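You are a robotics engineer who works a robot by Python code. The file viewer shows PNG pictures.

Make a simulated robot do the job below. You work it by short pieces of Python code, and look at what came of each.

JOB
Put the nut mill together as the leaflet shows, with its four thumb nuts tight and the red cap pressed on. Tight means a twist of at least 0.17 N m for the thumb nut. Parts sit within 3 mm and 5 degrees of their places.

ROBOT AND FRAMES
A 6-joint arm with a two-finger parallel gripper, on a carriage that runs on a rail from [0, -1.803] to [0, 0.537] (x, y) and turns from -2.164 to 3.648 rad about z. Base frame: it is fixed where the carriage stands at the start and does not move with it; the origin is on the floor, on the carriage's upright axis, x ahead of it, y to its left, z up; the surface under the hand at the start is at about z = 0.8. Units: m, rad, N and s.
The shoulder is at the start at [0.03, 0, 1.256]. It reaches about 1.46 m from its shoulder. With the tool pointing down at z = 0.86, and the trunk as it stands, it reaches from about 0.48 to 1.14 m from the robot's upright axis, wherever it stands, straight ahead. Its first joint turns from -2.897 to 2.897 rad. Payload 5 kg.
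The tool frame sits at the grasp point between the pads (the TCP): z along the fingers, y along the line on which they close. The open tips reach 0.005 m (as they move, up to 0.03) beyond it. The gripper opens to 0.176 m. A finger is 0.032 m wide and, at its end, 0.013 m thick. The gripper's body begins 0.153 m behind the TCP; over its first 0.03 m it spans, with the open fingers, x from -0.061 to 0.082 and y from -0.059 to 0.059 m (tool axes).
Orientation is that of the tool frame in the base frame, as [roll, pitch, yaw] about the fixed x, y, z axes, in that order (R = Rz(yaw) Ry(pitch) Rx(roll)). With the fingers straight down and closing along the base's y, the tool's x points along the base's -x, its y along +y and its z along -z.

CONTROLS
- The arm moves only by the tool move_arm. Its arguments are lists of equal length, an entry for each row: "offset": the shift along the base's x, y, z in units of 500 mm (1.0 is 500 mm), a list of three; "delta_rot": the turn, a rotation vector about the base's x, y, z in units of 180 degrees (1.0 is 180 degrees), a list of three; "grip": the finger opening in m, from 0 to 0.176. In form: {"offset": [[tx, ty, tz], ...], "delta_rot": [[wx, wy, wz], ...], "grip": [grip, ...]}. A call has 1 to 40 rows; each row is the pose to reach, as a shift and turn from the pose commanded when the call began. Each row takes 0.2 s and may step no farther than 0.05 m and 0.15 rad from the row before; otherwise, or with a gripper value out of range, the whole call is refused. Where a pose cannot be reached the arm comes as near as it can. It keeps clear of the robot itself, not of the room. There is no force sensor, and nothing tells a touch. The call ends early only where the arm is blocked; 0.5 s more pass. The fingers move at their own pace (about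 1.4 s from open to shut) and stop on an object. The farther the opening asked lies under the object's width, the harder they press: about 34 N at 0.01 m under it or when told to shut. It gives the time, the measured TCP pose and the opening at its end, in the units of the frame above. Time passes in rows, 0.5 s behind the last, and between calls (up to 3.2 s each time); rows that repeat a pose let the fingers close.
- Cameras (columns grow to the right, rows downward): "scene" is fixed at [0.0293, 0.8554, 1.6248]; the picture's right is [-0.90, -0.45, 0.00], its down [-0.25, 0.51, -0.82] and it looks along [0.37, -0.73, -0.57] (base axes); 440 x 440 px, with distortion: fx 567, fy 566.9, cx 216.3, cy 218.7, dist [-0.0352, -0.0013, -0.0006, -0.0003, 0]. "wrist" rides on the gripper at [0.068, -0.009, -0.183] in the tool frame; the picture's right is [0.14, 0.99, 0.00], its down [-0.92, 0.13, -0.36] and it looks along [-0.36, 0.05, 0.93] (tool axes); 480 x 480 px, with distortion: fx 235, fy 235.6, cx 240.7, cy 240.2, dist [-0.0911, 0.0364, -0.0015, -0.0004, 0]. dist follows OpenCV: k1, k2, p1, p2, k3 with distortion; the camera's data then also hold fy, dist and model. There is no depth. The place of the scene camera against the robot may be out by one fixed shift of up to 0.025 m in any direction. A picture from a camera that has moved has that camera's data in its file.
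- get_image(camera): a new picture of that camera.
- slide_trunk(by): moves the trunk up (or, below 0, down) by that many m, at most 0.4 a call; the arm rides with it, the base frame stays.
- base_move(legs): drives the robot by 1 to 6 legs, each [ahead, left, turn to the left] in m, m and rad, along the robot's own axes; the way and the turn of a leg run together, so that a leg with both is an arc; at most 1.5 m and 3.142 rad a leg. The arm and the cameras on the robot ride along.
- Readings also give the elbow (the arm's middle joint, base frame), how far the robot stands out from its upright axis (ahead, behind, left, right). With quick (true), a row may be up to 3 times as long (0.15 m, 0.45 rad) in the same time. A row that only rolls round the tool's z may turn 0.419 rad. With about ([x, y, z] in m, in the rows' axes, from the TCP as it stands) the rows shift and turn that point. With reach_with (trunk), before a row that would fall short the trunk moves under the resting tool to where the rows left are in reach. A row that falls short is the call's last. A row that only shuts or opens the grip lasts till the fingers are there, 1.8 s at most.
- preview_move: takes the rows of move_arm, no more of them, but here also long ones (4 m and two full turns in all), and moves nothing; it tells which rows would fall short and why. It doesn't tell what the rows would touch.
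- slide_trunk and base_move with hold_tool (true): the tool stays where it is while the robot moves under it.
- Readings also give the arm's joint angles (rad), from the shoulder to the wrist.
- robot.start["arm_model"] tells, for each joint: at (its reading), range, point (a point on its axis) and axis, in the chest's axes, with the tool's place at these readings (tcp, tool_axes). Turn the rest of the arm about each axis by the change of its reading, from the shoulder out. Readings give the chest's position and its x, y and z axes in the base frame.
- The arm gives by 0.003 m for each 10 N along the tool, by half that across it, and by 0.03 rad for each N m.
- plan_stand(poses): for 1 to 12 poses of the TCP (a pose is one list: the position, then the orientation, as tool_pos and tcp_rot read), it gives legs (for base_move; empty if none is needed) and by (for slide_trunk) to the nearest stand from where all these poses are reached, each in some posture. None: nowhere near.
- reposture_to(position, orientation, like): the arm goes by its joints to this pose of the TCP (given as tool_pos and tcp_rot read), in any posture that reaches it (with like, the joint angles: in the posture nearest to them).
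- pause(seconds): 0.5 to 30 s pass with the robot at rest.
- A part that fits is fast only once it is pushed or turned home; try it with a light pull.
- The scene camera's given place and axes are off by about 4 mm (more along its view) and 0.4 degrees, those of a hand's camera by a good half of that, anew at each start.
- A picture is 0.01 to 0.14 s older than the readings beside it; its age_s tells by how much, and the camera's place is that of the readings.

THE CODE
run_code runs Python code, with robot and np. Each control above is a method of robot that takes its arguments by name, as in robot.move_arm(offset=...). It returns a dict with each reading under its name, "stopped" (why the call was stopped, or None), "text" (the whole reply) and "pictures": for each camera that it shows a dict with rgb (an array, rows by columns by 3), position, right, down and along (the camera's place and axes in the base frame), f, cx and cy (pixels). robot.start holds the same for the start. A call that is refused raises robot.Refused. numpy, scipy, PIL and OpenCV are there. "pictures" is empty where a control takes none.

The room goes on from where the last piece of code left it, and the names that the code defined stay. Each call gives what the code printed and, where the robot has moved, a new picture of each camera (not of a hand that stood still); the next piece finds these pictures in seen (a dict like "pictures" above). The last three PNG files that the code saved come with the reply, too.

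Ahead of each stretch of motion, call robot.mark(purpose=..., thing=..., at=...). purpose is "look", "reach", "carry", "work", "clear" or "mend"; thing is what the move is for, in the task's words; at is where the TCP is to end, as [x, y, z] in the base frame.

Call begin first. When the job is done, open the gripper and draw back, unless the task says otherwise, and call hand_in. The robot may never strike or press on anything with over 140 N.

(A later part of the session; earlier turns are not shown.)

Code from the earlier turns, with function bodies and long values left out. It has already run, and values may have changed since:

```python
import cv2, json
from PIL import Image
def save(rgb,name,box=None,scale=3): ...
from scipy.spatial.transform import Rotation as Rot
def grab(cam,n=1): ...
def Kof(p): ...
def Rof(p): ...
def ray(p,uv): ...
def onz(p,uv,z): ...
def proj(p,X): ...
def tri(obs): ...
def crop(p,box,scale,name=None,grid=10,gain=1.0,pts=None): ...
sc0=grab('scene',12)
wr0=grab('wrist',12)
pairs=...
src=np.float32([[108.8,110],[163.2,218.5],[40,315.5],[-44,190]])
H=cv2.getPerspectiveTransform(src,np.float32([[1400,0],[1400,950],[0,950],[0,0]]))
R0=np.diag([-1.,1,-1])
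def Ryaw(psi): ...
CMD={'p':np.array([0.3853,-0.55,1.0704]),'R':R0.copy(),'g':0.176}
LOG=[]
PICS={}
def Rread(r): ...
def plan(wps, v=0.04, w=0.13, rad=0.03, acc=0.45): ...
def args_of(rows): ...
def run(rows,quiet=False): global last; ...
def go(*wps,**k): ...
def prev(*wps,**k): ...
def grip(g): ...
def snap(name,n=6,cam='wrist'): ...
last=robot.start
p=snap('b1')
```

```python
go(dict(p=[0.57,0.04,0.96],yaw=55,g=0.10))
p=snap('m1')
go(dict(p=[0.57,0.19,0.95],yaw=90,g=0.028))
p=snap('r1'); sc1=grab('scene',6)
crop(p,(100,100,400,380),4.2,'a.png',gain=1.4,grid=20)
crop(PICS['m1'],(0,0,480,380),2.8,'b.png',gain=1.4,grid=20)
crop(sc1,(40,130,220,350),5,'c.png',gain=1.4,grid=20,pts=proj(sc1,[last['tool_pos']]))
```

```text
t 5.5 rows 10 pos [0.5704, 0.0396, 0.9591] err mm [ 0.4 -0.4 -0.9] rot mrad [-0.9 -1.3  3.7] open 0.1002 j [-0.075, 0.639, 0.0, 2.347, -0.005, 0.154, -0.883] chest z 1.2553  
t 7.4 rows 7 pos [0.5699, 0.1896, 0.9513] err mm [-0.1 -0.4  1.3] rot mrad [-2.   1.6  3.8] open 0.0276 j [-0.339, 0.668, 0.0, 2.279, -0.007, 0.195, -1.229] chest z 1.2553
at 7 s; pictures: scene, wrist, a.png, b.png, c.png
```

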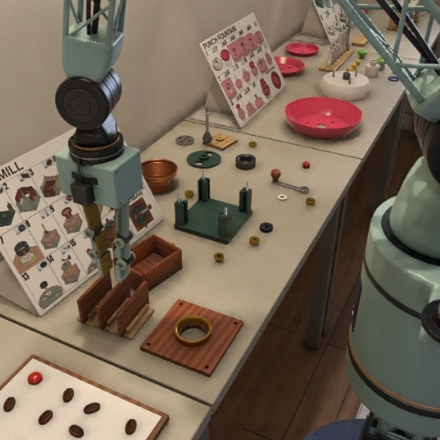

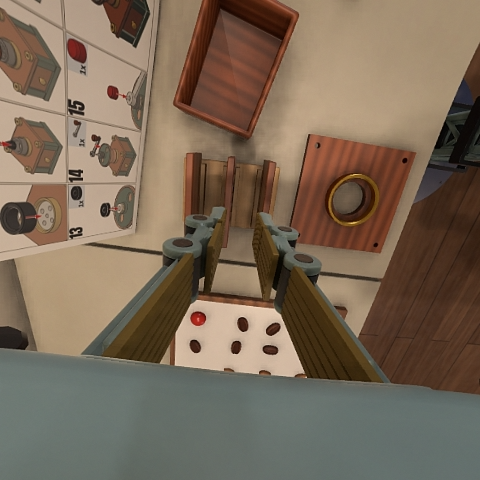

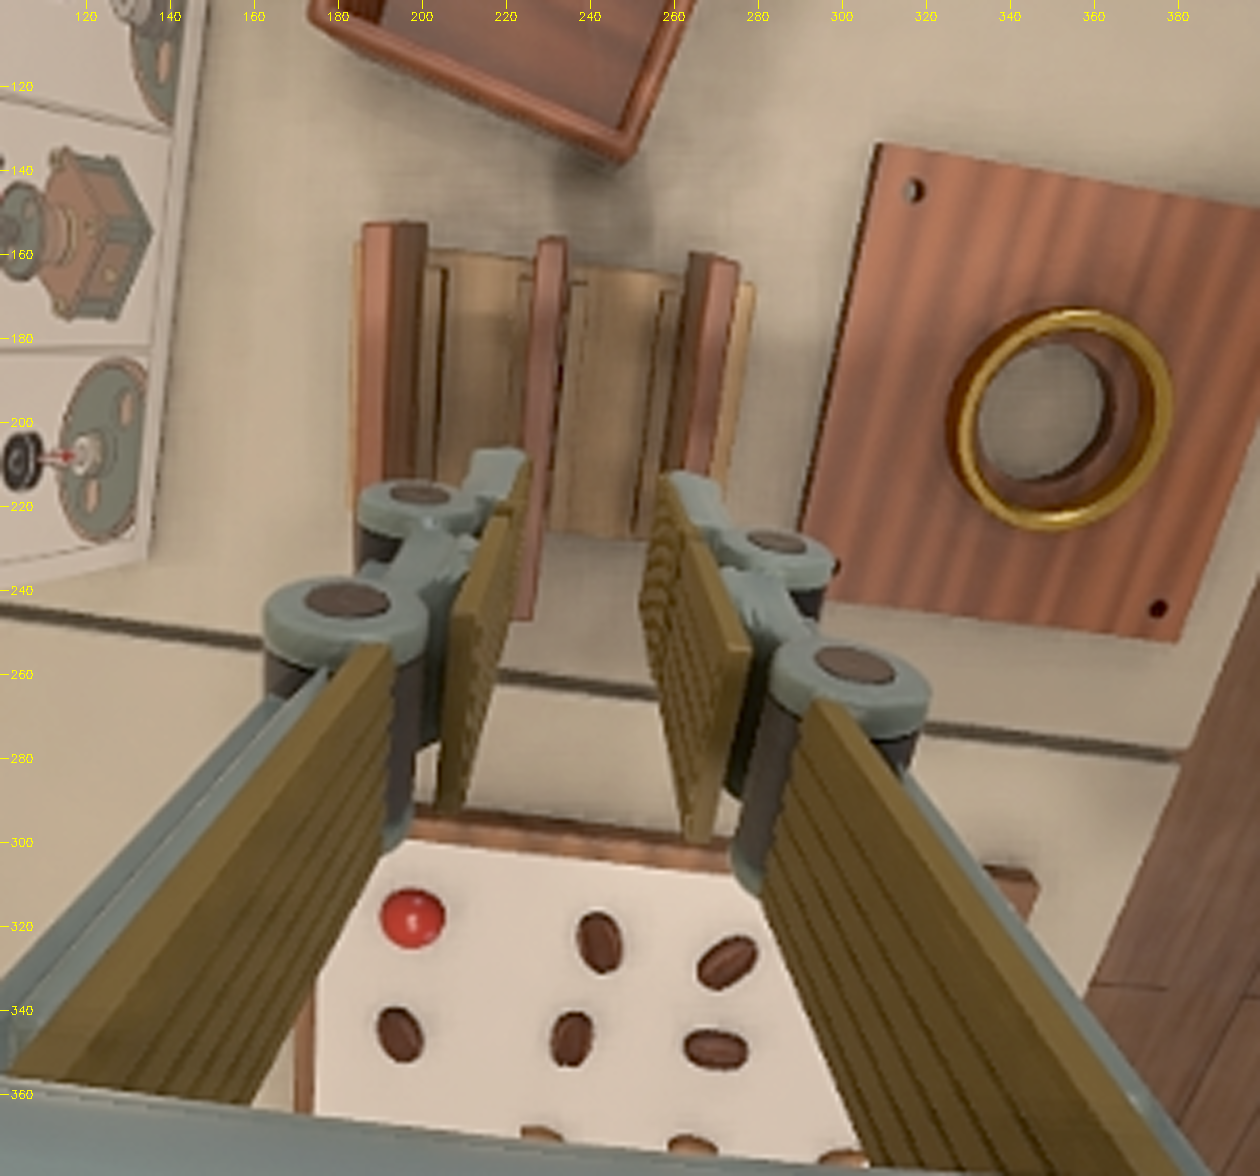

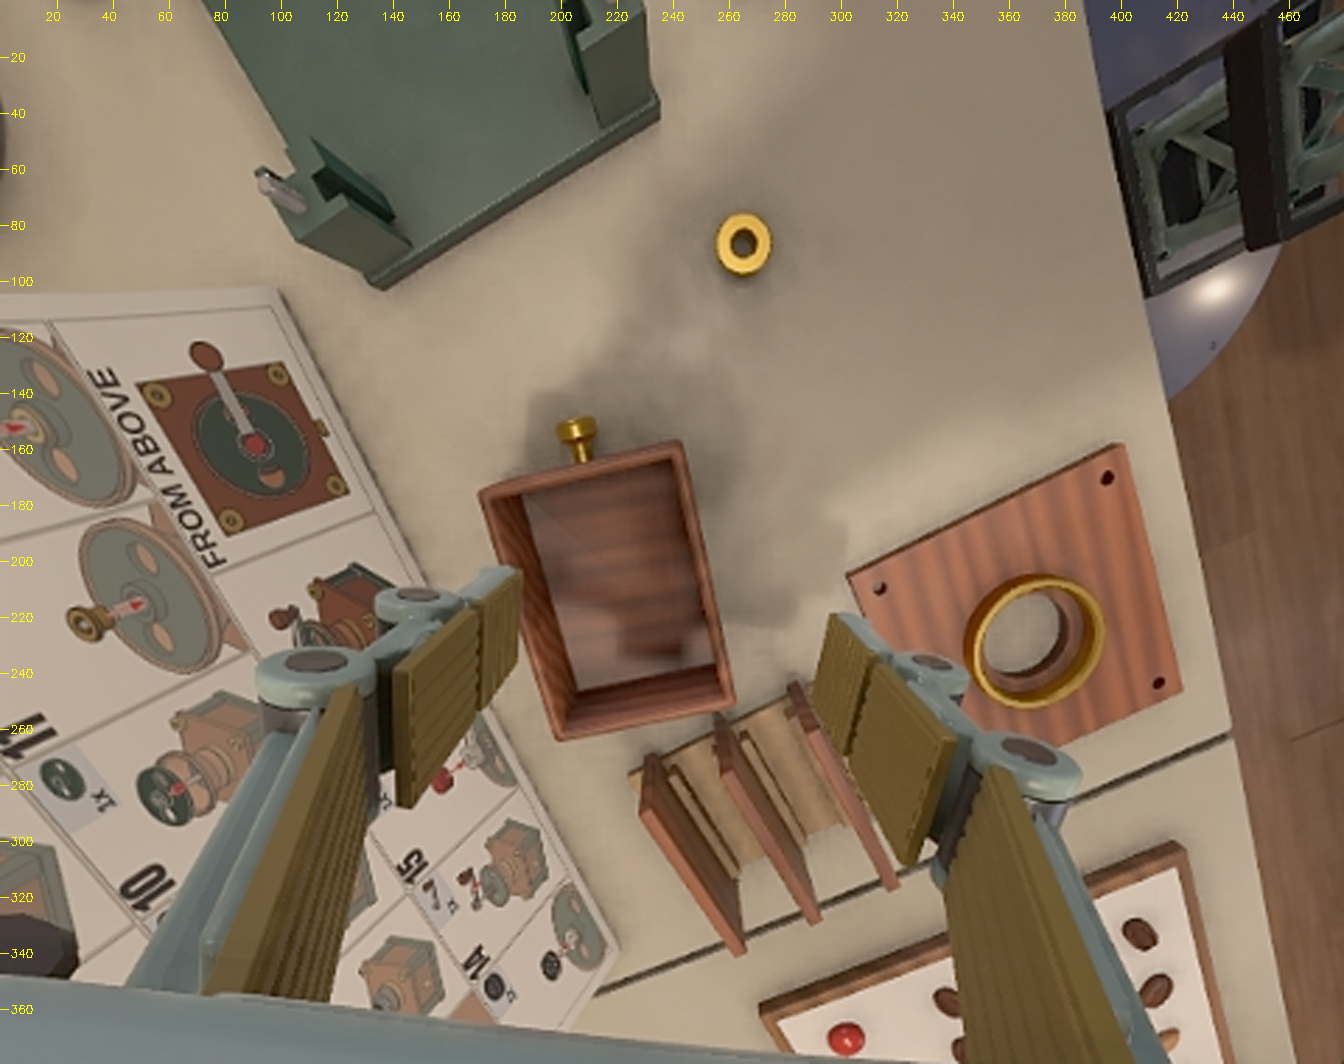

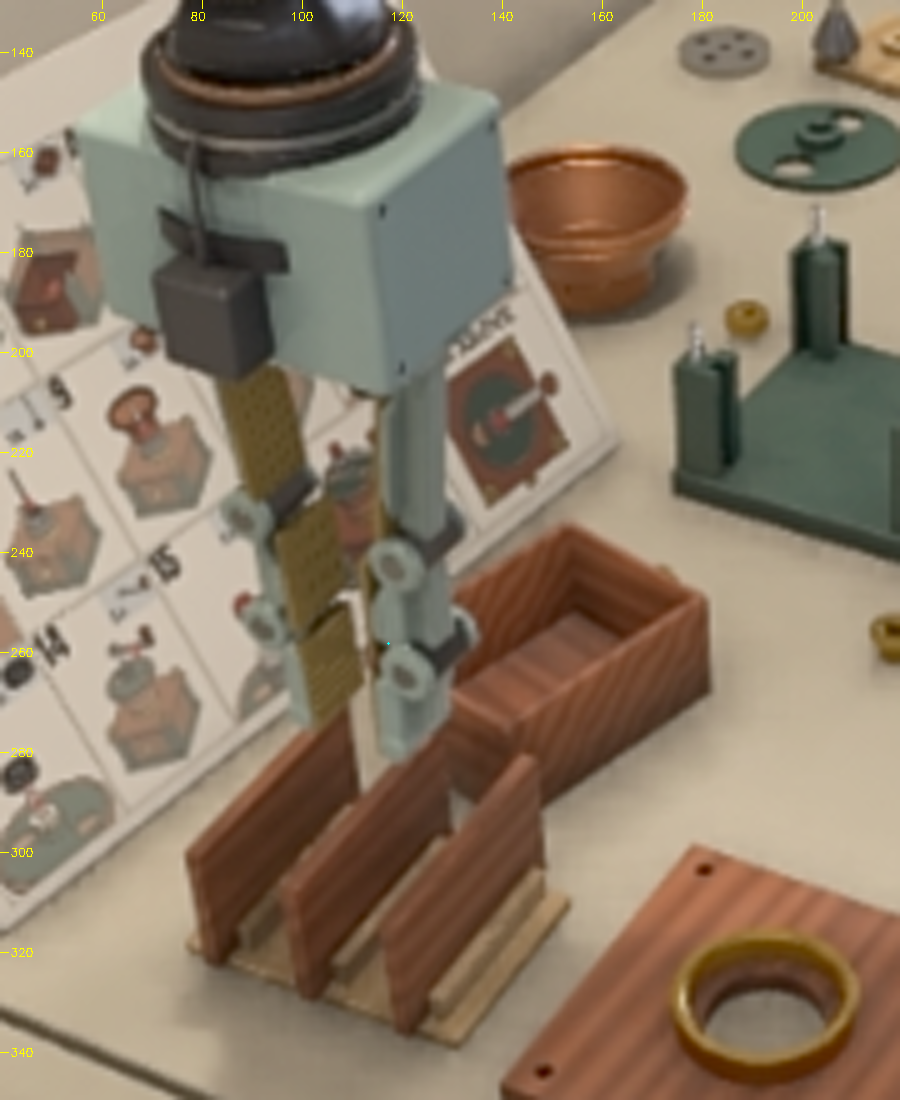

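```python
def sheet(items,name,cols=3,size=400,gain=1.4,grid=5):
    ims=[]
    for it in items:
        p,c,h=it[:3]; pts=it[3] if len(it)>3 else None
        H,W=p['rgb'].shape[:2]
        x0=int(np.clip(round(c[0])-h,0,W-2*h));y0=int(np.clip(round(c[1])-h,0,H-2*h))
        im=crop(p,(x0,y0,x0+2*h,y0+2*h),size/(2*h),grid=grid if h<25 else (10 if h<60 else 20),gain=gain,pts=pts)
        im=cv2.resize(im,(size,size)); im[-1]=255; im[:,-1]=255; ims.append(im)
    while len(ims)%cols: ims.append(np.zeros_like(ims[0]))
    Image.fromarray(np.vstack([np.hstack(ims[i:i+cols]) for i in range(0,len(ims),cols)])).save(name)
b1,m1,r1=PICS['b1'],PICS['m1'],PICS['r1']
sheet([(b1,(190,151),20),(b1,(290,167),20),(b1,(184,245),20),(b1,(272,257),20)],'a.png',cols=2,size=600,gain=1.8)
sheet([(m1,(115,75),32),(m1,(220,25),25),(r1,(232,185),50),(r1,(240,230),35)],'b.png',cols=2,size=600,gain=1.5)
for n in ['w0','b1','m1','r1']:
    p=PICS[n]; r=p['read']; Rt=Rread(r)
    print(n,(np.array(p['position'])-r['tool_pos'])@Rt, Rot.from_matrix(Rt.T@Rof(p)).as_rotvec())
print(robot.get_image(camera='wrist')['text'])
```

```text
w0 [ 0.0668 -0.0086 -0.1829] [-0.3072 -0.2628  1.4156]
b1 [ 0.0681 -0.0086 -0.1832] [-0.3052 -0.2632  1.4142]
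m1 [ 0.0656 -0.0089 -0.1842] [-0.3065 -0.2657  1.4151]
r1 [ 0.0662 -0.01   -0.1826] [-0.3047 -0.2661  1.4149]
taken
at 7 s; pictures: a.png, b.png
```

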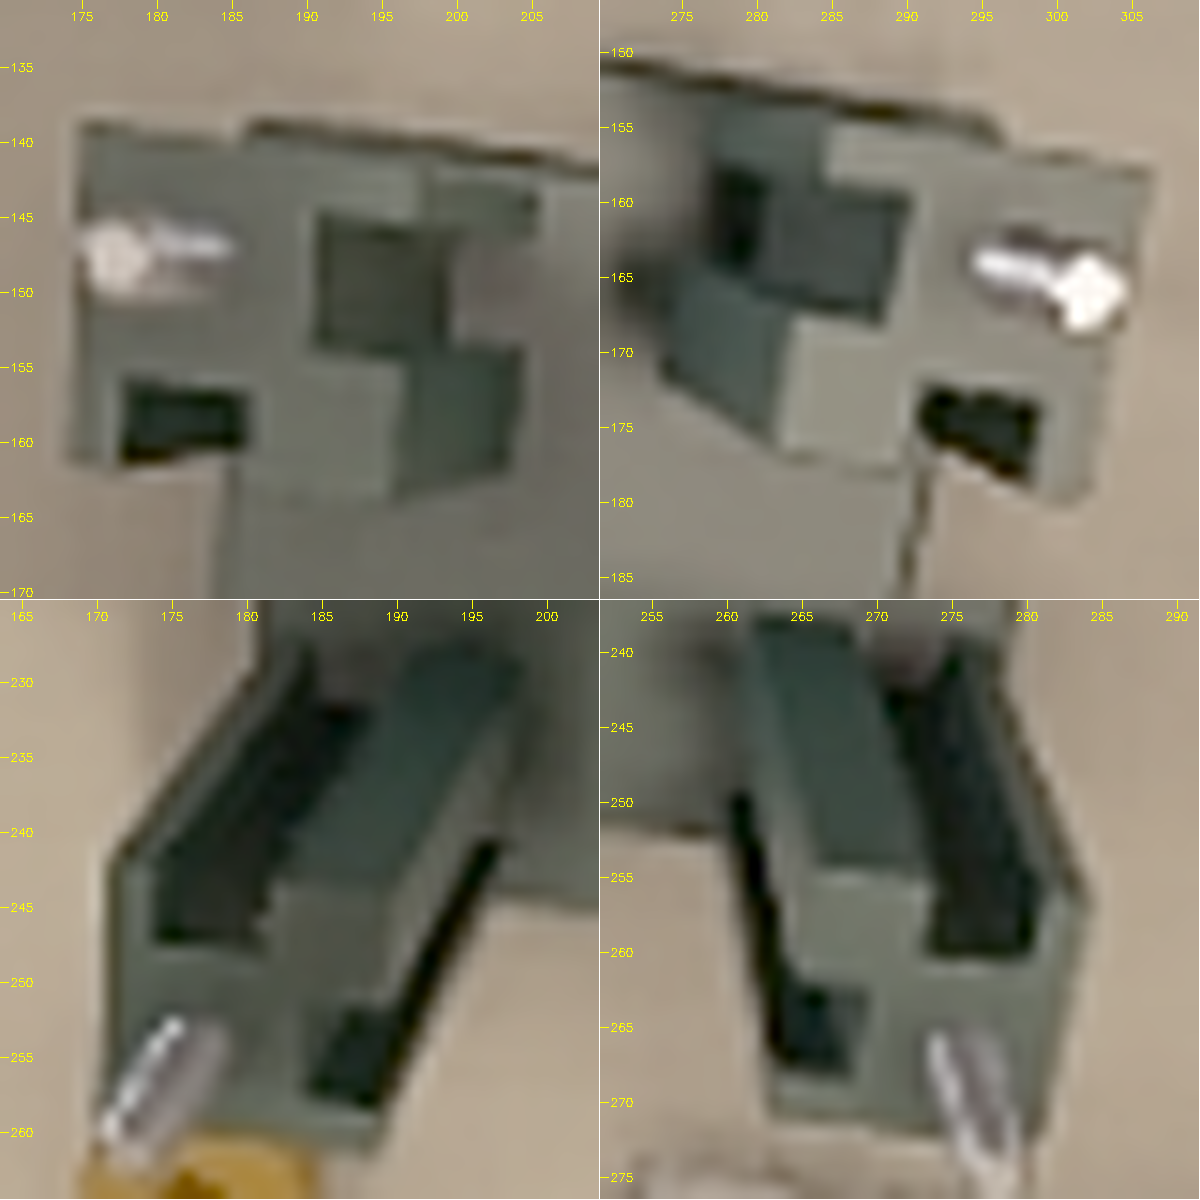

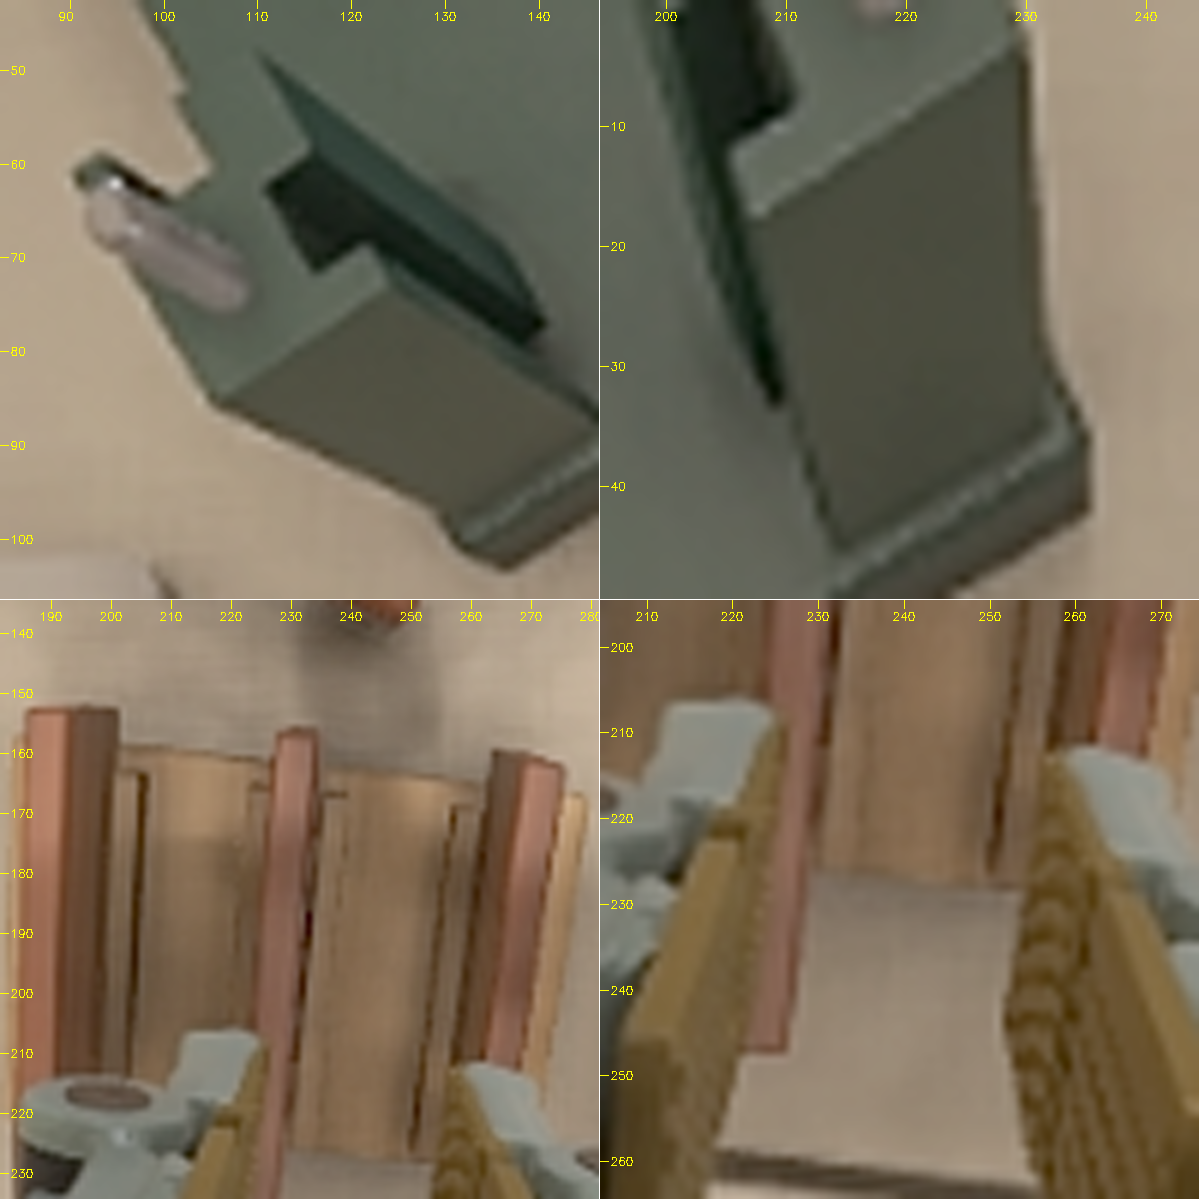

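```python
from scipy.optimize import least_squares
from scipy import ndimage as ndi
PICS['sc0']=sc0
def rz(a): c,s=np.cos(a),np.sin(a); return np.array([[c,-s,0],[s,c,0],[0,0,1]])
def loc(M,o,xyz): return np.array(xyz,float)@rz(M[o+'_a']).T+np.array([M[o+'_x'],M[o+'_y'],0])
M=dict(zt=0.79,B_x=.56,B_y=-.195,B_a=0.,B_hb=.075,B_zp=.802,B_ho=.073,B_hi=.048,B_zq=.872,B_s0=.059,B_s1=.069,B_se=.055,B_st=.064,B_zs=.892,
 T_x=.42,T_y=.175,T_a=0.,T_h=.075,T_z=.798,T_st=.064,D_x=.6,D_y=.05,D_a=-.25,D_hx=.043,D_hy=.06,D_z=.845,
 W_hl=.054,W_ht=.004,W_z=.865,W1_x=.535,W1_y=.19,W1_a=0.,W2_x=.58,W2_y=.19,W2_a=0.,W3_x=.625,W3_y=.19,W3_a=0.)
for c in ('cw','cs'):
    for i in range(6): M[f'{c}{i}']=0.
def camof(M,n):
    p=PICS[n]; c='cs' if n.startswith('sc') else 'cw'
    R=Rof(p); t=np.array(p['position'],float)
    d=np.array([M[f'{c}{i}'] for i in range(6)]); e=np.array([M.get(f'v_{n}_{i}',0.) for i in range(6)])
    q=dict(p); t=t+R@d[:3]+e[:3]; R=Rot.from_rotvec(e[3:]).as_matrix()@R@Rot.from_rotvec(d[3:]).as_matrix()
    q.update(position=t,right=R[:,0],down=R[:,1],along=R[:,2]); return q
PT=[]  # (view, fn, uv, sigma)
def addpt(n,fn,uv,s=.4): PT.append((n,fn,np.array(uv,float),s))
def Bp(a,b,z,sx,sy): return lambda M: loc(M,'B',[sx*M['B_'+a],sy*M['B_'+b],M[z if z=='zt' else 'B_'+z]])
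for n,sx,sy,a,b,z,uv in [('b1',-1,-1,'ho','ho','zq',(174.8,138.6)),('b1',-1,-1,'s1','se','zq',(190.6,144.8)),('b1',-1,-1,'s0','se','zq',(190.2,153.8)),('b1',-1,-1,'se','s1','zq',(177.8,156)),('b1',-1,-1,'se','s0','zq',(186,156.8)),
 ('b1',-1,1,'ho','ho','zq',(306.5,157.8)),('b1',-1,1,'s1','se','zq',(290.3,159.3)),('b1',-1,1,'s0','se','zq',(288.5,168.3)),('b1',-1,1,'se','s0','zq',(290.8,172)),('b1',-1,1,'se','s1','zq',(299,173.4)),
 ('b1',1,-1,'se','s1','zq',(173.6,247.3)),('b1',1,-1,'se','s0','zq',(181.2,248.2)),('b1',1,-1,'s0','se','zq',(184.3,251.4)),('b1',1,-1,'s1','se','zq',(183.6,257.8)),
 ('b1',1,1,'se','s0','zq',(273.2,260.3)),('b1',1,1,'se','s1','zq',(280.3,260.6)),('b1',1,1,'s0','se','zq',(269.3,262.4)),('b1',1,1,'s1','se','zq',(268.3,268.3)),('b1',1,1,'ho','ho','zq',(281,272.6)),
 ('b1',-1,1,'hi','hi','zq',(281.3,176.8)),('b1',-1,-1,'hi','hi','zq',(195.6,163.7)),('b1',1,1,'hi','hi','zq',(265.7,254.3)),('b1',-1,1,'hi','hi','zp',(273.5,171.8)),('b1',-1,-1,'hi','hi','zp',(203.6,161.8)),('b1',1,1,'hi','hi','zp',(261.8,237.6)),
 ('b1',-1,-1,'st','st','zs',(177.3,147.6)),('b1',-1,1,'st','st','zs',(302,166)),
 ('m1',1,1,'ho','ho','zq',(105.3,85.5)),('m1',1,1,'se','s0','zq',(110.7,62.5)),('m1',1,1,'se','s1','zq',(116.3,71.7)),('m1',1,1,'hb','hb','zt',(136.3,103.5)),('m1',-1,1,'ho','ho','zq',(230,2.8)),('m1',-1,1,'hb','hb','zt',(235.4,42.3)),('m1',1,1,'hi','hi','zq',(110.3,48)),('m1',1,1,'st','st','zs',(94.6,66)),('m1',-1,1,'hb','hb','zp',(235.3,35.8)),('m1',1,1,'hb','hb','zp',(131.2,100.2)),
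 ('sc0',-1,1,'hb','hb','zt',(227.2,243.8)),('sc0',1,1,'hb','hb','zt',(174.7,227.8)),('sc0',-1,-1,'hb','hb','zt',(251.8,213.5)),('sc0',-1,1,'st','st','zs',(225.3,207.6)),('sc0',1,1,'st','st','zs',(178.6,195)),('sc0',1,-1,'st','st','zs',(202.9,171.2)),('sc0',-1,-1,'st','st','zs',(247.5,182.8))]:
    addpt(n,Bp(a,b,z,sx,sy),uv,.5)
def Op(o,a,b,z,sx,sy): return lambda M: loc(M,o,[sx*M[a],sy*M[b],M[z]])
for n,sx,sy,uv in [('sc0',1,-1,(180.5,303.6)),('sc0',-1,-1,(235,322.7)),('sc0',1,1,(148.4,343.9)),('sc0',-1,1,(206.3,366.4)),('r1',1,-1,(316.9,144.8)),('r1',-1,-1,(405,160.3)),('r1',-1,1,(375.2,244.4)),('m1',1,-1,(313.9,209.3)),('m1',-1,-1,(394.8,170.1)),('m1',-1,1,(413.3,243.4))]:
    addpt(n,Op('T','T_st','T_st','T_z',sx,sy),uv,.5)
for n,sx,sy,uv in [('sc0',1,-1,(178.3,298.2)),('sc0',-1,-1,(243.3,320.7)),('r1',1,-1,(308.5,133.2)),('r1',-1,1,(380,252)),('m1',1,-1,(301.6,204.5)),('m1',-1,-1,(401,157.8)),('m1',-1,1,(422,246))]:
    addpt(n,Op('T','T_h','T_h','T_z',sx,sy),uv,.7)
for n,sx,sy,uv in [('m1',1,-1,(170,175.3)),('m1',-1,-1,(243,156.3)),('m1',-1,1,(262.4,251)),('m1',1,1,(198.4,264.3)),('r1',-1,1,(249,139)),('r1',1,1,(172.6,104)),('sc0',1,-1,(153.2,234)),('sc0',-1,-1,(181.3,248.6)),('sc0',1,1,(113,259))]:
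    addpt(n,Op('D','D_hx','D_hy','D_z',sx,sy),uv,.8)
for n,o,sy,uv in [('r1','W3',-1,(189.5,152.5)),('r1','W2',-1,(231,156)),('r1','W1',-1,(272,161.3)),('r1','W2',1,(223.4,247.2)),('m1','W3',1,(264.4,340)),('m1','W2',1,(291,328.8)),('m1','W1',1,(318.8,317)),('m1','W3',-1,(230,289)),('sc0','W3',1,(78.7,300.8)),('sc0','W2',1,(98,307.7)),('sc0','W1',1,(117.8,314.8)),('sc0','W3',-1,(107.7,269)),('sc0','W2',-1,(126,274.8)),('sc0','W1',-1,(144.8,280.6))]:
    addpt(n,Op(o,'W_ht','W_hl','W_z',0,sy),uv,.7)
def free(name,X,obs,s=.4):
    for i in range(3): M[f'{name}_{"xyz"[i]}']=X[i]
    for n,uv in obs: addpt(n,lambda M,name=name:np.array([M[name+'_x'],M[name+'_y'],M[name+'_z']]),uv,s)
for k,ex in {'nutA':[],'boss':[],'sieve':[],'lid':[],'washer':[('b1',(107.5,95))],'nutB':[('b1',(94.7,15.3))],'black':[('b1',(224.8,95.7))],'nutC':[('b1',(277.3,105.6))],'bush':[('b1',(342.8,155.3)),('m1',(265.2,86.5))],'nutD':[('b1',(176.6,265.2))],'crankeye':[('b1',(53,45))]}.items():
    a,b=pairs[k]; free(k,tri([(sc0,a),(wr0,b)])[0],[('sc0',a),('w0',b)]+ex,.5)
def prior(k):
    if k.startswith('cw'): return .0025 if int(k[2])<3 else .004
    if k.startswith('cs'): return .015 if int(k[2])<3 else .007
    if k.startswith('v_'): return .0008 if int(k[-1])<3 else .0015
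def solve(keys,PT=(),ED=(),loss='soft_l1',show=True):
    views=sorted({q[0] for q in list(PT)+list(ED)}); x0=np.array([M.get(k,0.) for k in keys])
    def f(x):
        m=dict(M); m.update(zip(keys,x)); C={n:camof(m,n) for n in views}; r=[]
        for n in views:
            q=[t for t in PT if t[0]==n]
            if q: r.append(((proj(C[n],[t[1](m) for t in q]).reshape(-1,2)-np.array([t[2] for t in q]))/np.array([t[3] for t in q])[:,None]).ravel())
        for n,fn,idx,uv,nn,s in ED: r.append(((proj(C[n],fn(m)[idx]).reshape(-1,2)-uv)*nn).sum(1)/s)
        r.append([m[k]/prior(k) for k in keys if prior(k)]); r.append((x-x0)/.05)
        return np.concatenate(r)
    s=least_squares(f,x0,x_scale=.001,loss=loss,f_scale=1.5,max_nfev=30); M.update(zip(keys,s.x))
    sd=np.sqrt(np.diag(np.linalg.inv(s.jac.T@s.jac)))
    if show: print('rms',np.sqrt(np.mean(s.fun**2)).round(2),'n',len(s.fun),', '.join(f'{k}={v*1e3:.1f}±{e*1e3:.1f}' for k,v,e in zip(keys,s.x,sd)))
    return s
def vk(*ns): return [f'v_{n}_{i}' for n in ns for i in range(6)]
s=solve([k for k in M if k!='W_ht']+vk('w0','b1','m1','r1'),PT)
for n,fn,uv,sg in PT:
    e=proj(camof(M,n),fn(M))-uv
    if np.abs(e).max()>1.0: print(n,uv,e.round(1))
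```

```text
rms 0.41 n 370 zt=800.7±3.0, B_x=561.0±1.5, B_y=-206.6±1.4, B_a=-2.1±2.9, B_hb=73.2±0.4, B_zp=816.4±3.1, B_ho=70.9±0.4, B_hi=47.5±0.3, B_zq=876.8±2.9, B_s0=57.6±0.4, B_s1=66.7±0.4, B_se=53.9±0.3, B_st=62.8±0.4, B_zs=896.9±2.8, T_x=417.9±1.2, T_y=165.1±1.3, T_a=6.3±3.7, T_h=75.4±0.5, T_z=808.7±3.0, T_st=62.7±0.4, D_x=599.7±1.6, D_y=38.9±1.3, D_a=-249.8±6.2, D_hx=45.1±0.5, D_hy=61.7±0.6, D_z=852.6±3.2, W_hl=52.9±0.5, W_z=868.1±3.0, W1_x=542.0±1.5, W1_y=183.7±1.6, W1_a=41.4±11.6, W2_x=586.7±1.6, W2_y=184.9±1.6, W2_a=40.2±9.6, W3_x=631.4±1.8, W3_y=186.9±1.7, W3_a=36.9±11.0, cw0=0.6±1.4, cw1=0.3±1.5, cw2=0.7±2.3, cw3=0.3±2.1, cw4=1.0±2.2, cw5=2.0±2.6, cs0=12.2±4.6, cs1=-8.3±4.6, cs2=2.3±5.3, cs3=-0.8±3.0, cs4=-5.9±3.5, cs5=-2.1±3.1, nutA_x=640.1±2.7, nutA_y=-628.4±2.5, nutA_z=808.7±3.7, boss_x=742.7±3.1, boss_y=-604.6±2.6, boss_z=816.2±3.6, sieve_x=847.9±3.4, sieve_y=-564.3±2.7, sieve_z=804.3±3.6, lid_x=735.6±2.7, lid_y=-482.4±2.3, lid_z=813.3±3.4, washer_x=446.6±1.5, washer_y=-388.1±1.8, washer_z=803.1±3.0, nutB_x=369.5±1.4, nutB_y=-393.4±1.7, nutB_z=811.6±3.0, black_x=429.9±1.3, black_y=-235.9±1.4, black_z=807.2±3.0, nutC_x=432.8±1.2, nutC_y=-168.5±1.3, nutC_z=811.4±3.1, bush_x=478.6±1.2, bush_y=-70.5±1.1, bush_z=814.0±3.1, nutD_x=675.9±2.1, nutD_y=-284.8±1.8, nutD_z=810.3±3.1, crankeye_x=403.6±1.5, crankeye_y=-445.6±1.8, crankeye_z=810.3±2.9, v_w0_0=-0.2±0.8, v_w0_1=0.1±0.8, v_w0_2=0.2±0.8, v_w0_3=0.2±1.4, v_w0_4=0.0±1.4, v_w0_5=0.1±1.3, v_b1_0=0.4±0.7, v_b1_1=-0.1±0.7, v_b1_2=-0.5±0.7, v_b1_3=0.3±1.4, v_b1_4=-0.4±1.4, v_b1_5=-0.2±1.3, v_m1_0=-0.4±0.6, v_m1_1=0.0±0.6, v_m1_2=-0.1±0.6, v_m1_3=-0.7±1.4, v_m1_4=-0.0±1.3, v_m1_5=0.1±1.2, v_r1_0=0.2±0.7, v_r1_1=0.0±0.7, v_r1_2=0.4±0.7, v_r1_3=0.2±1.4, v_r1_4=0.1±1.4, v_r1_5=-0.2±1.4
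r1 [308.5 133.2] [ 1.3 -0.3]
r1 [380. 252.] [0.  1.1]
m1 [301.6 204.5] [0.8 1.1]
r1 [249. 139.] [ 0.4 -1.2]
at 7 s; pictures: none, as the robot has not moved
```

```python
def seg(a,b,n=12,m=.08):
    t=np.linspace(m,1-m,n)[:,None]; a=np.array(a,float); b=np.array(b,float); X=a+(b-a)*t; d=(b-a)/np.linalg.norm(b-a)*1e-4
    return np.stack([X,X+d],1)
def circ(c,r,a0=0,a1=360,n=36,R=None):
    t=np.radians(np.linspace(a0,a1,n,endpoint=False)); f=lambda t: np.c_[np.cos(t),np.sin(t),0*t]*r
    R=np.eye(3) if R is None else R
    return np.stack([f(t)@R.T+c,f(t+.01)@R.T+c],1)
def match(n,fn,search=1.8,thr=6,s=.35,mask=None,pol=0):
    C=camof(M,n); XX=fn(M); u=proj(C,XX[:,0]).reshape(-1,2); t=proj(C,XX[:,1]).reshape(-1,2)-u; t/=np.linalg.norm(t,axis=1,keepdims=True); nn=np.c_[t[:,1],-t[:,0]]
    img=PICS[n]['f32']; k=np.arange(-search-1,search+1.01,.1); idx=[];uv=[]
    if 'spl' not in PICS[n]: PICS[n]['spl']=[ndi.spline_filter(img[...,c].astype(float)) for c in range(3)]
    for i in range(len(u)):
        if not(3<u[i,0]<img.shape[1]-4 and 3<u[i,1]<img.shape[0]-4): continue
        if mask is not None and not mask(u[i]): continue
        pr=0
        for o in (-.7,0,.7):
            q=u[i]+o*t[i]+k[:,None]*nn[i]; pr=pr+np.stack([ndi.map_coordinates(PICS[n]['spl'][c],[q[:,1],q[:,0]],order=3,prefilter=False) for c in range(3)],1)/3
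        gv=ndi.gaussian_filter1d(pr,3,axis=0,order=1)*10; g=np.linalg.norm(gv,axis=1)
        if pol: g=g*(np.sign(gv.sum(1))==pol)
        pk=[j for j in range(10,len(k)-10) if g[j]>=g[j-1] and g[j]>g[j+1] and g[j]>thr]
        if not pk: continue
        j=max(pk,key=lambda j:g[j]*np.exp(-.5*(k[j]/search)**2)); idx.append(i); uv.append(u[i]+k[j]*nn[i])
    idx=np.array(idx,int)
    return (n,lambda m:fn(m)[:,0],idx,np.array(uv).reshape(-1,2),nn[idx],s)
def efit(keys,specs,PT=(),it=3,search=(2.2,1.5,1.2),show=True):
    for i in range(it):
        ED=[match(sp[0],sp[1],search=search[min(i,len(search)-1)],**(sp[2] if len(sp)>2 else {})) for sp in specs]; ED=[e for e in ED if len(e[2])]
        solve(keys,PT,ED,show=show and i==it-1)
    return ED
def over(n,specs): 
    C=camof(M,n); return np.vstack([proj(C,sp[1](M)[:,0]).reshape(-1,2) for sp in specs if sp[0]==n])
# camera in the tool frame
Rct=Rot.from_rotvec(np.mean([Rot.from_matrix(Rread(PICS[n]['read']).T@Rof(PICS[n])).as_rotvec() for n in ['w0','b1','m1','r1']],0)).as_matrix(); tct=np.array([0.0676,-0.009,-0.183])
def toolcam(p=r1):
    d=np.array([M[f'cw{i}'] for i in range(6)]); R=Rct@Rot.from_rotvec(d[3:]).as_matrix(); q=dict(p); q.update(position=tct+Rct@d[:3],right=R[:,0],down=R[:,1],along=R[:,2]); return q
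def onplane(C,uv,ax,val):
    d=ray(C,uv); o=np.array(C['position']); return np.squeeze(o+d*((val-o[ax])/d[:,ax])[:,None])
TC=toolcam()
for nm,uv,x in [('r1 L',(226.2,208.3),.016),('r1 R',(256.3,212.6),.016),('r1 Rfar',(251.8,243),-.016),('open L',(134.3,202.7),.016),('open Lfar',(135.2,239),-.016),('open R',(345,231.6),.016),('open Rfar',(334.6,264),-.016),('m1 L',(186.3,203.5),.016),('m1 R',(296.3,218.7),.016),('m1 Rfar',(289.6,251),-.016)]:
    print(nm,onplane(TC,uv,0,x))
for n in ['w0','b1','m1','r1']:
    p=PICS[n]; Rt=Rof(p)@Rct.T; pt=np.array(p['position'])-Rt@tct
    print(n,'cam-derived - cmd',(pt-p['cmd']['p'])*1e3,Rot.from_matrix(Rt@p['cmd']['R'].T).as_rotvec()*1e3,'read - cmd',(p['read']['tool_pos']-p['cmd']['p'])*1e3)
def Wedges(o):
    E={}
    E['xp']=lambda m:seg(loc(m,o,[m['W_ht'],-m['W_hl'],m['W_z']]),loc(m,o,[m['W_ht'],m['W_hl'],m['W_z']]),24)
    E['xm']=lambda m:seg(loc(m,o,[-m['W_ht'],-m['W_hl'],m['W_z']]),loc(m,o,[-m['W_ht'],m['W_hl'],m['W_z']]),24)
    E['ym']=lambda m:seg(loc(m,o,[-m['W_ht'],-m['W_hl'],m['W_z']]),loc(m,o,[m['W_ht'],-m['W_hl'],m['W_z']]),4,.25)
    E['yp']=lambda m:seg(loc(m,o,[-m['W_ht'],m['W_hl'],m['W_z']]),loc(m,o,[m['W_ht'],m['W_hl'],m['W_z']]),4,.25)
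    return E
specs=[]
for o in ('W1','W2','W3'):
    E=Wedges(o)
    for k in ('xp','xm','ym'): specs.append(('r1',E[k],dict(mask=lambda u:u[1]<203)))
    for k in ('xp','xm','yp'): specs.append(('m1',E[k],dict(mask=lambda u,o=o:o!='W1' or u[1]>295)))
specs.append(('r1',Wedges('W2')['yp']))
ED=efit([k for k in M if k[0]=='W'],specs,PT)
sheet([(r1,(232,200),55,over('r1',specs)),(m1,(275,295),55,over('m1',specs))],'a.png',cols=2,size=700)
```

```text
r1 L [ 0.016  -0.0138  0.0251]
r1 R [0.016  0.0136 0.0242]
r1 Rfar [-0.016   0.0147  0.03  ]
open L [ 0.016  -0.0883  0.0041]
open Lfar [-0.016  -0.0884  0.0043]
open R [0.016  0.088  0.0012]
open Rfar [-0.016   0.0893  0.0041]
m1 L [ 0.016  -0.0496  0.0235]
m1 R [0.016  0.0503 0.0219]
m1 Rfar [-0.016   0.0508  0.0216]
w0 cam-derived - cmd [ 1.1468  0.7963 -0.2886] [0.3947 1.3655 0.357 ] read - cmd [ 0.4  0.  -0.2]
b1 cam-derived - cmd [-1.1251  1.1227  0.2716] [-5.4649  1.2136  0.3431] read - cmd [-0.4  0.6  0.2]
m1 cam-derived - cmd [1.6167 1.4216 0.3651] [-0.1011 -2.2615  3.2767] read - cmd [ 0.4 -0.4 -0.9]
r1 cam-derived - cmd [1.2032 1.069  0.8878] [-1.6354 -0.2058  3.4768] read - cmd [-0.1 -0.4  1.3]
rms 0.78 n 452 W_hl=52.8±0.2, W_ht=3.6±0.0, W_z=870.4±0.4, W1_x=541.6±0.1, W1_y=183.0±0.3, W1_a=34.0±3.0, W2_x=586.8±0.1, W2_y=184.4±0.2, W2_a=38.1±2.6, W3_x=631.5±0.1, W3_y=186.5±0.3, W3_a=33.6±2.4
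at 7 s; pictures: a.png
```

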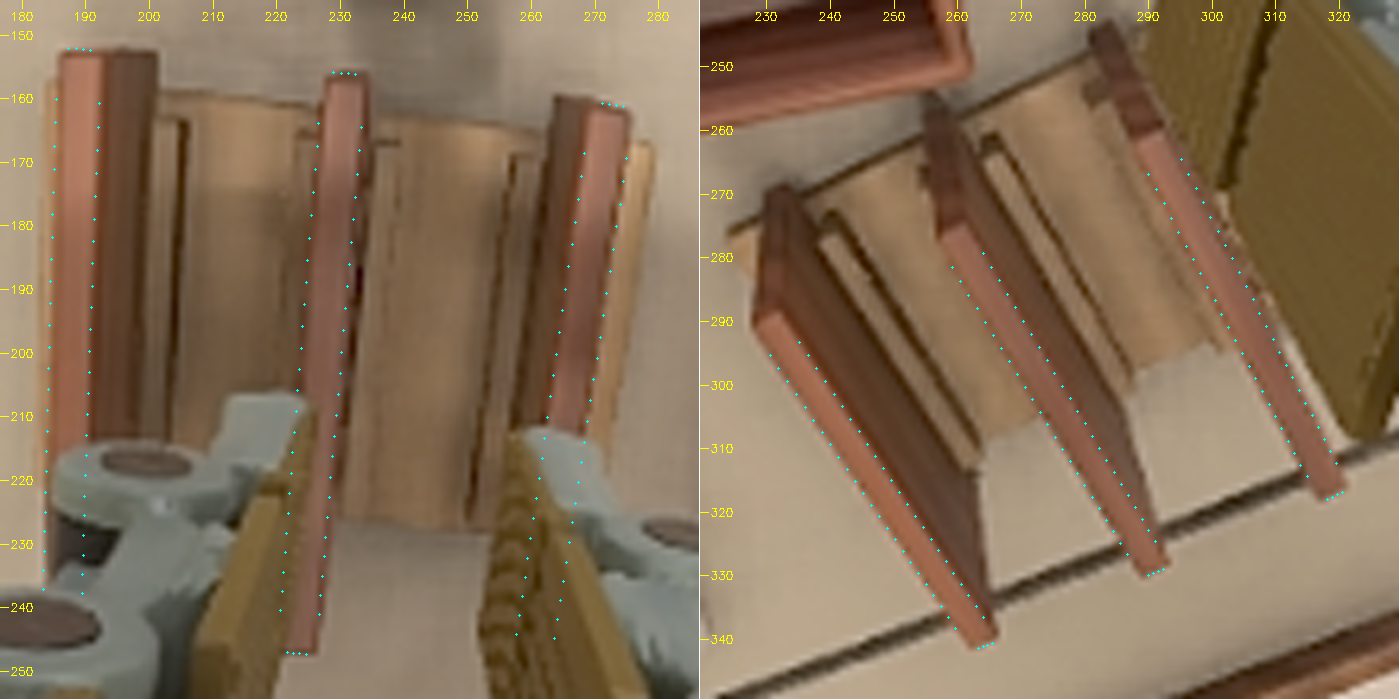

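```python
def toolpose(n):
    C=camof(M,n); T=toolcam(); R=Rof(C)@Rof(T).T
    return np.array(C['position'])-R@np.array(T['position']),R
print(toolpose('r1')[0],CMD['p'])
OFF=np.array([.001,.001,0])
tg=np.array([M['W1_x'],M['W1_y'],0.874])-OFF
robot.mark(purpose='reach',thing='wall panel',at=tg.tolist())
go(dict(p=tg+[0,0,.04],yaw=91.9),dict(p=tg,v=.025),rad=.015)
p=snap('w1a')
print(toolpose('w1a')[0])
specs=[('w1a',e) for o in ('W1','W2') for e in Wedges(o).values()]
sheet([(p,(240,215),90,over('w1a',specs))],'a.png',cols=1,size=900)
```

```text
[0.5714 0.1911 0.9513] [0.57 0.19 0.95]
t 8.7 rows 5 pos [0.5388, 0.1812, 0.876] err mm [-1.8 -0.8  2. ] rot mrad [-0.1  2.6 -0.4] open 0.0276 j [-0.344, 0.796, 0.0, 2.344, 0.038, 0.005, -1.299] chest z 1.2553  
[0.5407 0.1839 0.8756]
at 9 s; pictures: scene, wrist, a.png
```

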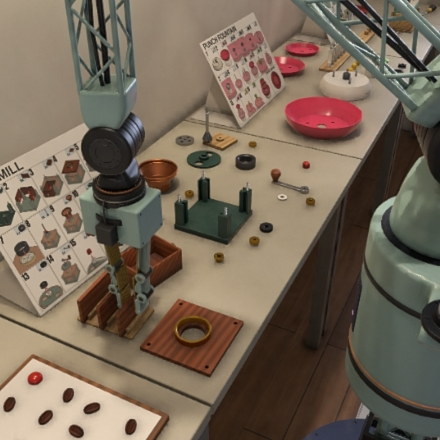

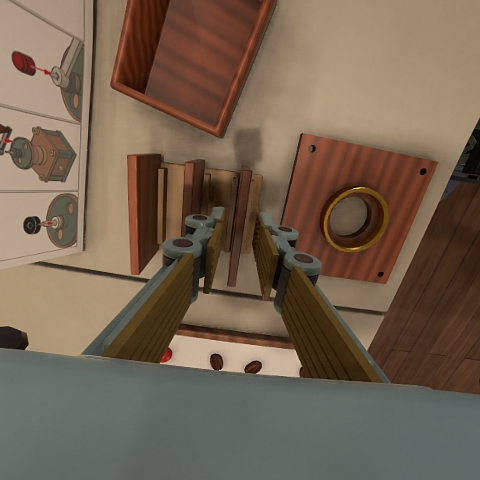

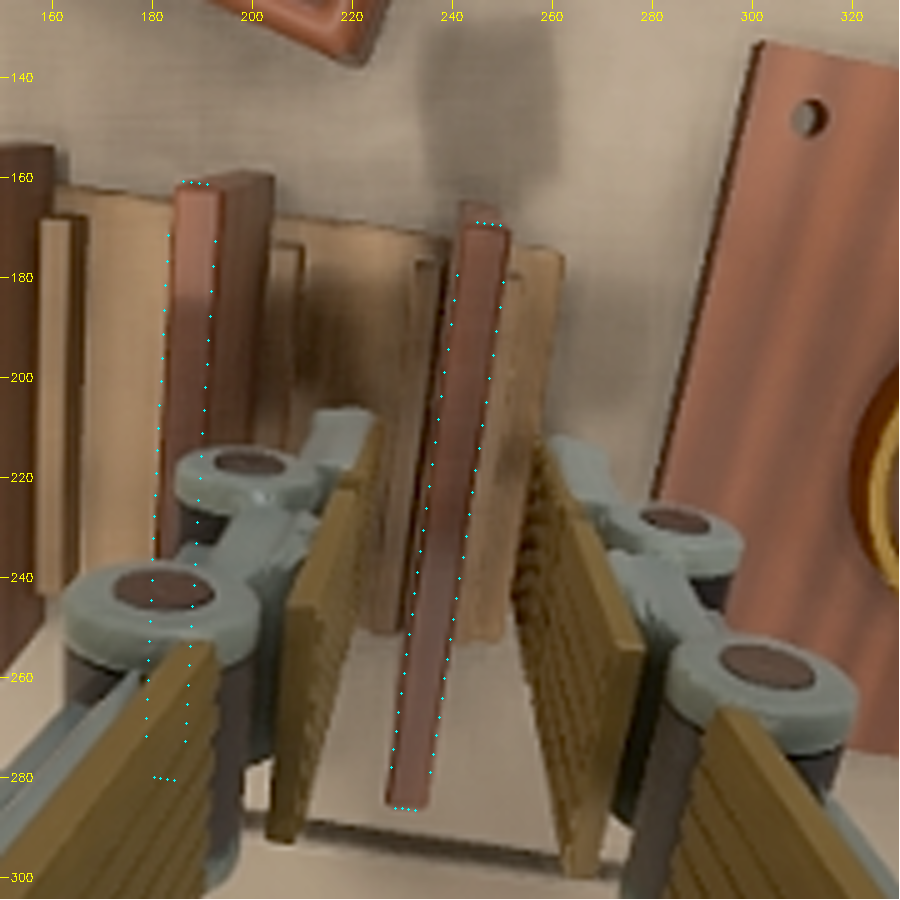

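```python
grip(0.0)
p=snap('w1b')
tg=loc(M,'B',[.0622,0,0.953])-OFF
robot.mark(purpose='carry',thing='wall panel',at=[tg[0],tg[1],0.885])
c=CMD['p']
go(dict(p=c+[0,0,.03],v=.025),dict(p=[c[0],c[1],.975]),dict(p=[tg[0],tg[1],.985],yaw=89.9,v=.048),dict(p=tg,v=.02),rad=.025)
p=snap('w1c')
sheet([(PICS['w1b'],(240,225),80),(p,(240,225),80)],'a.png',cols=2,size=700,gain=1.6)
```

```text
t 9.5 rows 1 pos [0.5386, 0.1812, 0.8761] err mm [-2.  -0.8  2.1] rot mrad [-0.   0.6 -0.4] open 0.0078 j [-0.344, 0.796, 0.0, 2.344, 0.038, 0.005, -1.299] chest z 1.2553  
t 12.9 rows 15 pos [0.6219, -0.2071, 0.9529] err mm [-0.3  0.6 -0.1] rot mrad [-4.   2.6  2.5] open 0.0078 j [0.335, 0.698, 0.0, 2.157, -0.01, 0.286, -1.895] chest z 1.2553
at 13 s; pictures: scene, wrist, a.png
```

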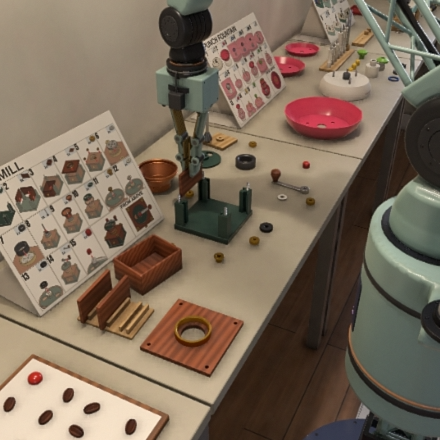

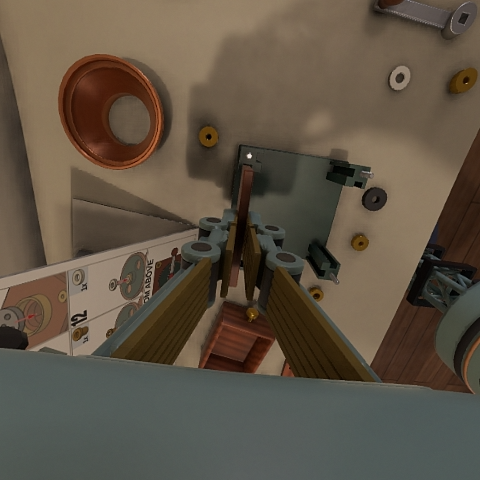

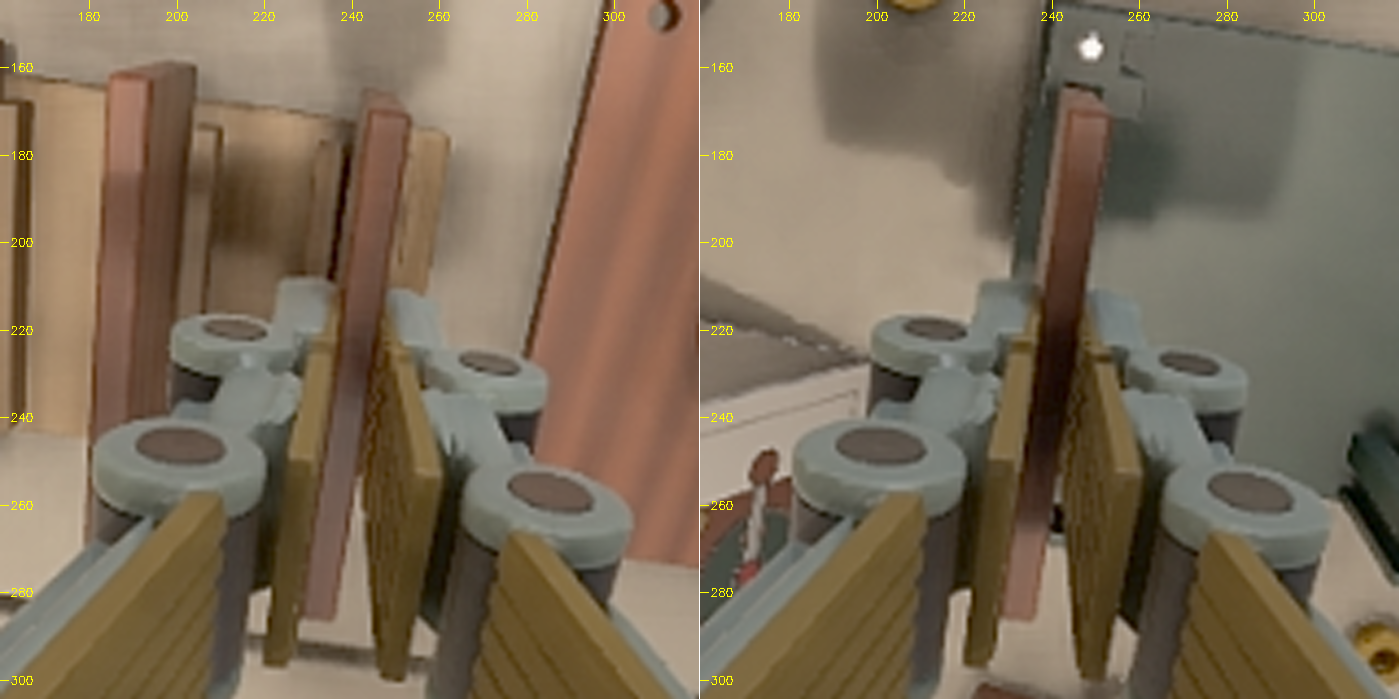

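```python
def Bseg(a,b,n=8,mm=.15):
    def val(m,s):
        if isinstance(s,str):
            sg=-1 if s[0]=='-' else 1; s=s.lstrip('-'); return sg*m[s if s=='zt' else 'B_'+s]
        return s
    return lambda m: seg(loc(m,'B',[val(m,s) for s in a]),loc(m,'B',[val(m,s) for s in b]),n,mm)
def postedges(sx,sy):
    X=lambda s:(s if sx>0 else '-'+s); Y=lambda s:(s if sy>0 else '-'+s)
    pts=[('ho','ho'),('ho','hi'),('s1','hi'),('s1','se'),('s0','se'),('s0','hi'),('hi','hi'),('hi','s0'),('se','s0'),('se','s1'),('hi','s1'),('hi','ho')]
    out=[]
    for i in range(12):
        a,b=pts[i],pts[(i+1)%12]
        out.append(Bseg((X(a[0]),Y(a[1]),'zq'),(X(b[0]),Y(b[1]),'zq'),8 if i in(0,11) else (1 if i in (1,10) else 3),.5 if i in (1,10) else .25))
    return out
def allpost(): return [e for sx in(-1,1) for sy in(-1,1) for e in postedges(sx,sy)]
specs=[('w1c',e) for e in allpost()]
sheet([(p,(249,162),16,over('w1c',specs)),(p,(352,175),26,over('w1c',specs)),(p,(325,262),26,over('w1c',specs)),(p,(249,162),16)],'a.png',cols=2,size=600,gain=1.9)
print(toolpose('w1c')[0], Rot.from_matrix(toolpose('w1c')[1]@CMD['R'].T).as_rotvec())
```

```text
[ 0.6257 -0.2057  0.9524] [-0.0037 -0.0004  0.0019]
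at 13 s; pictures: a.png
```

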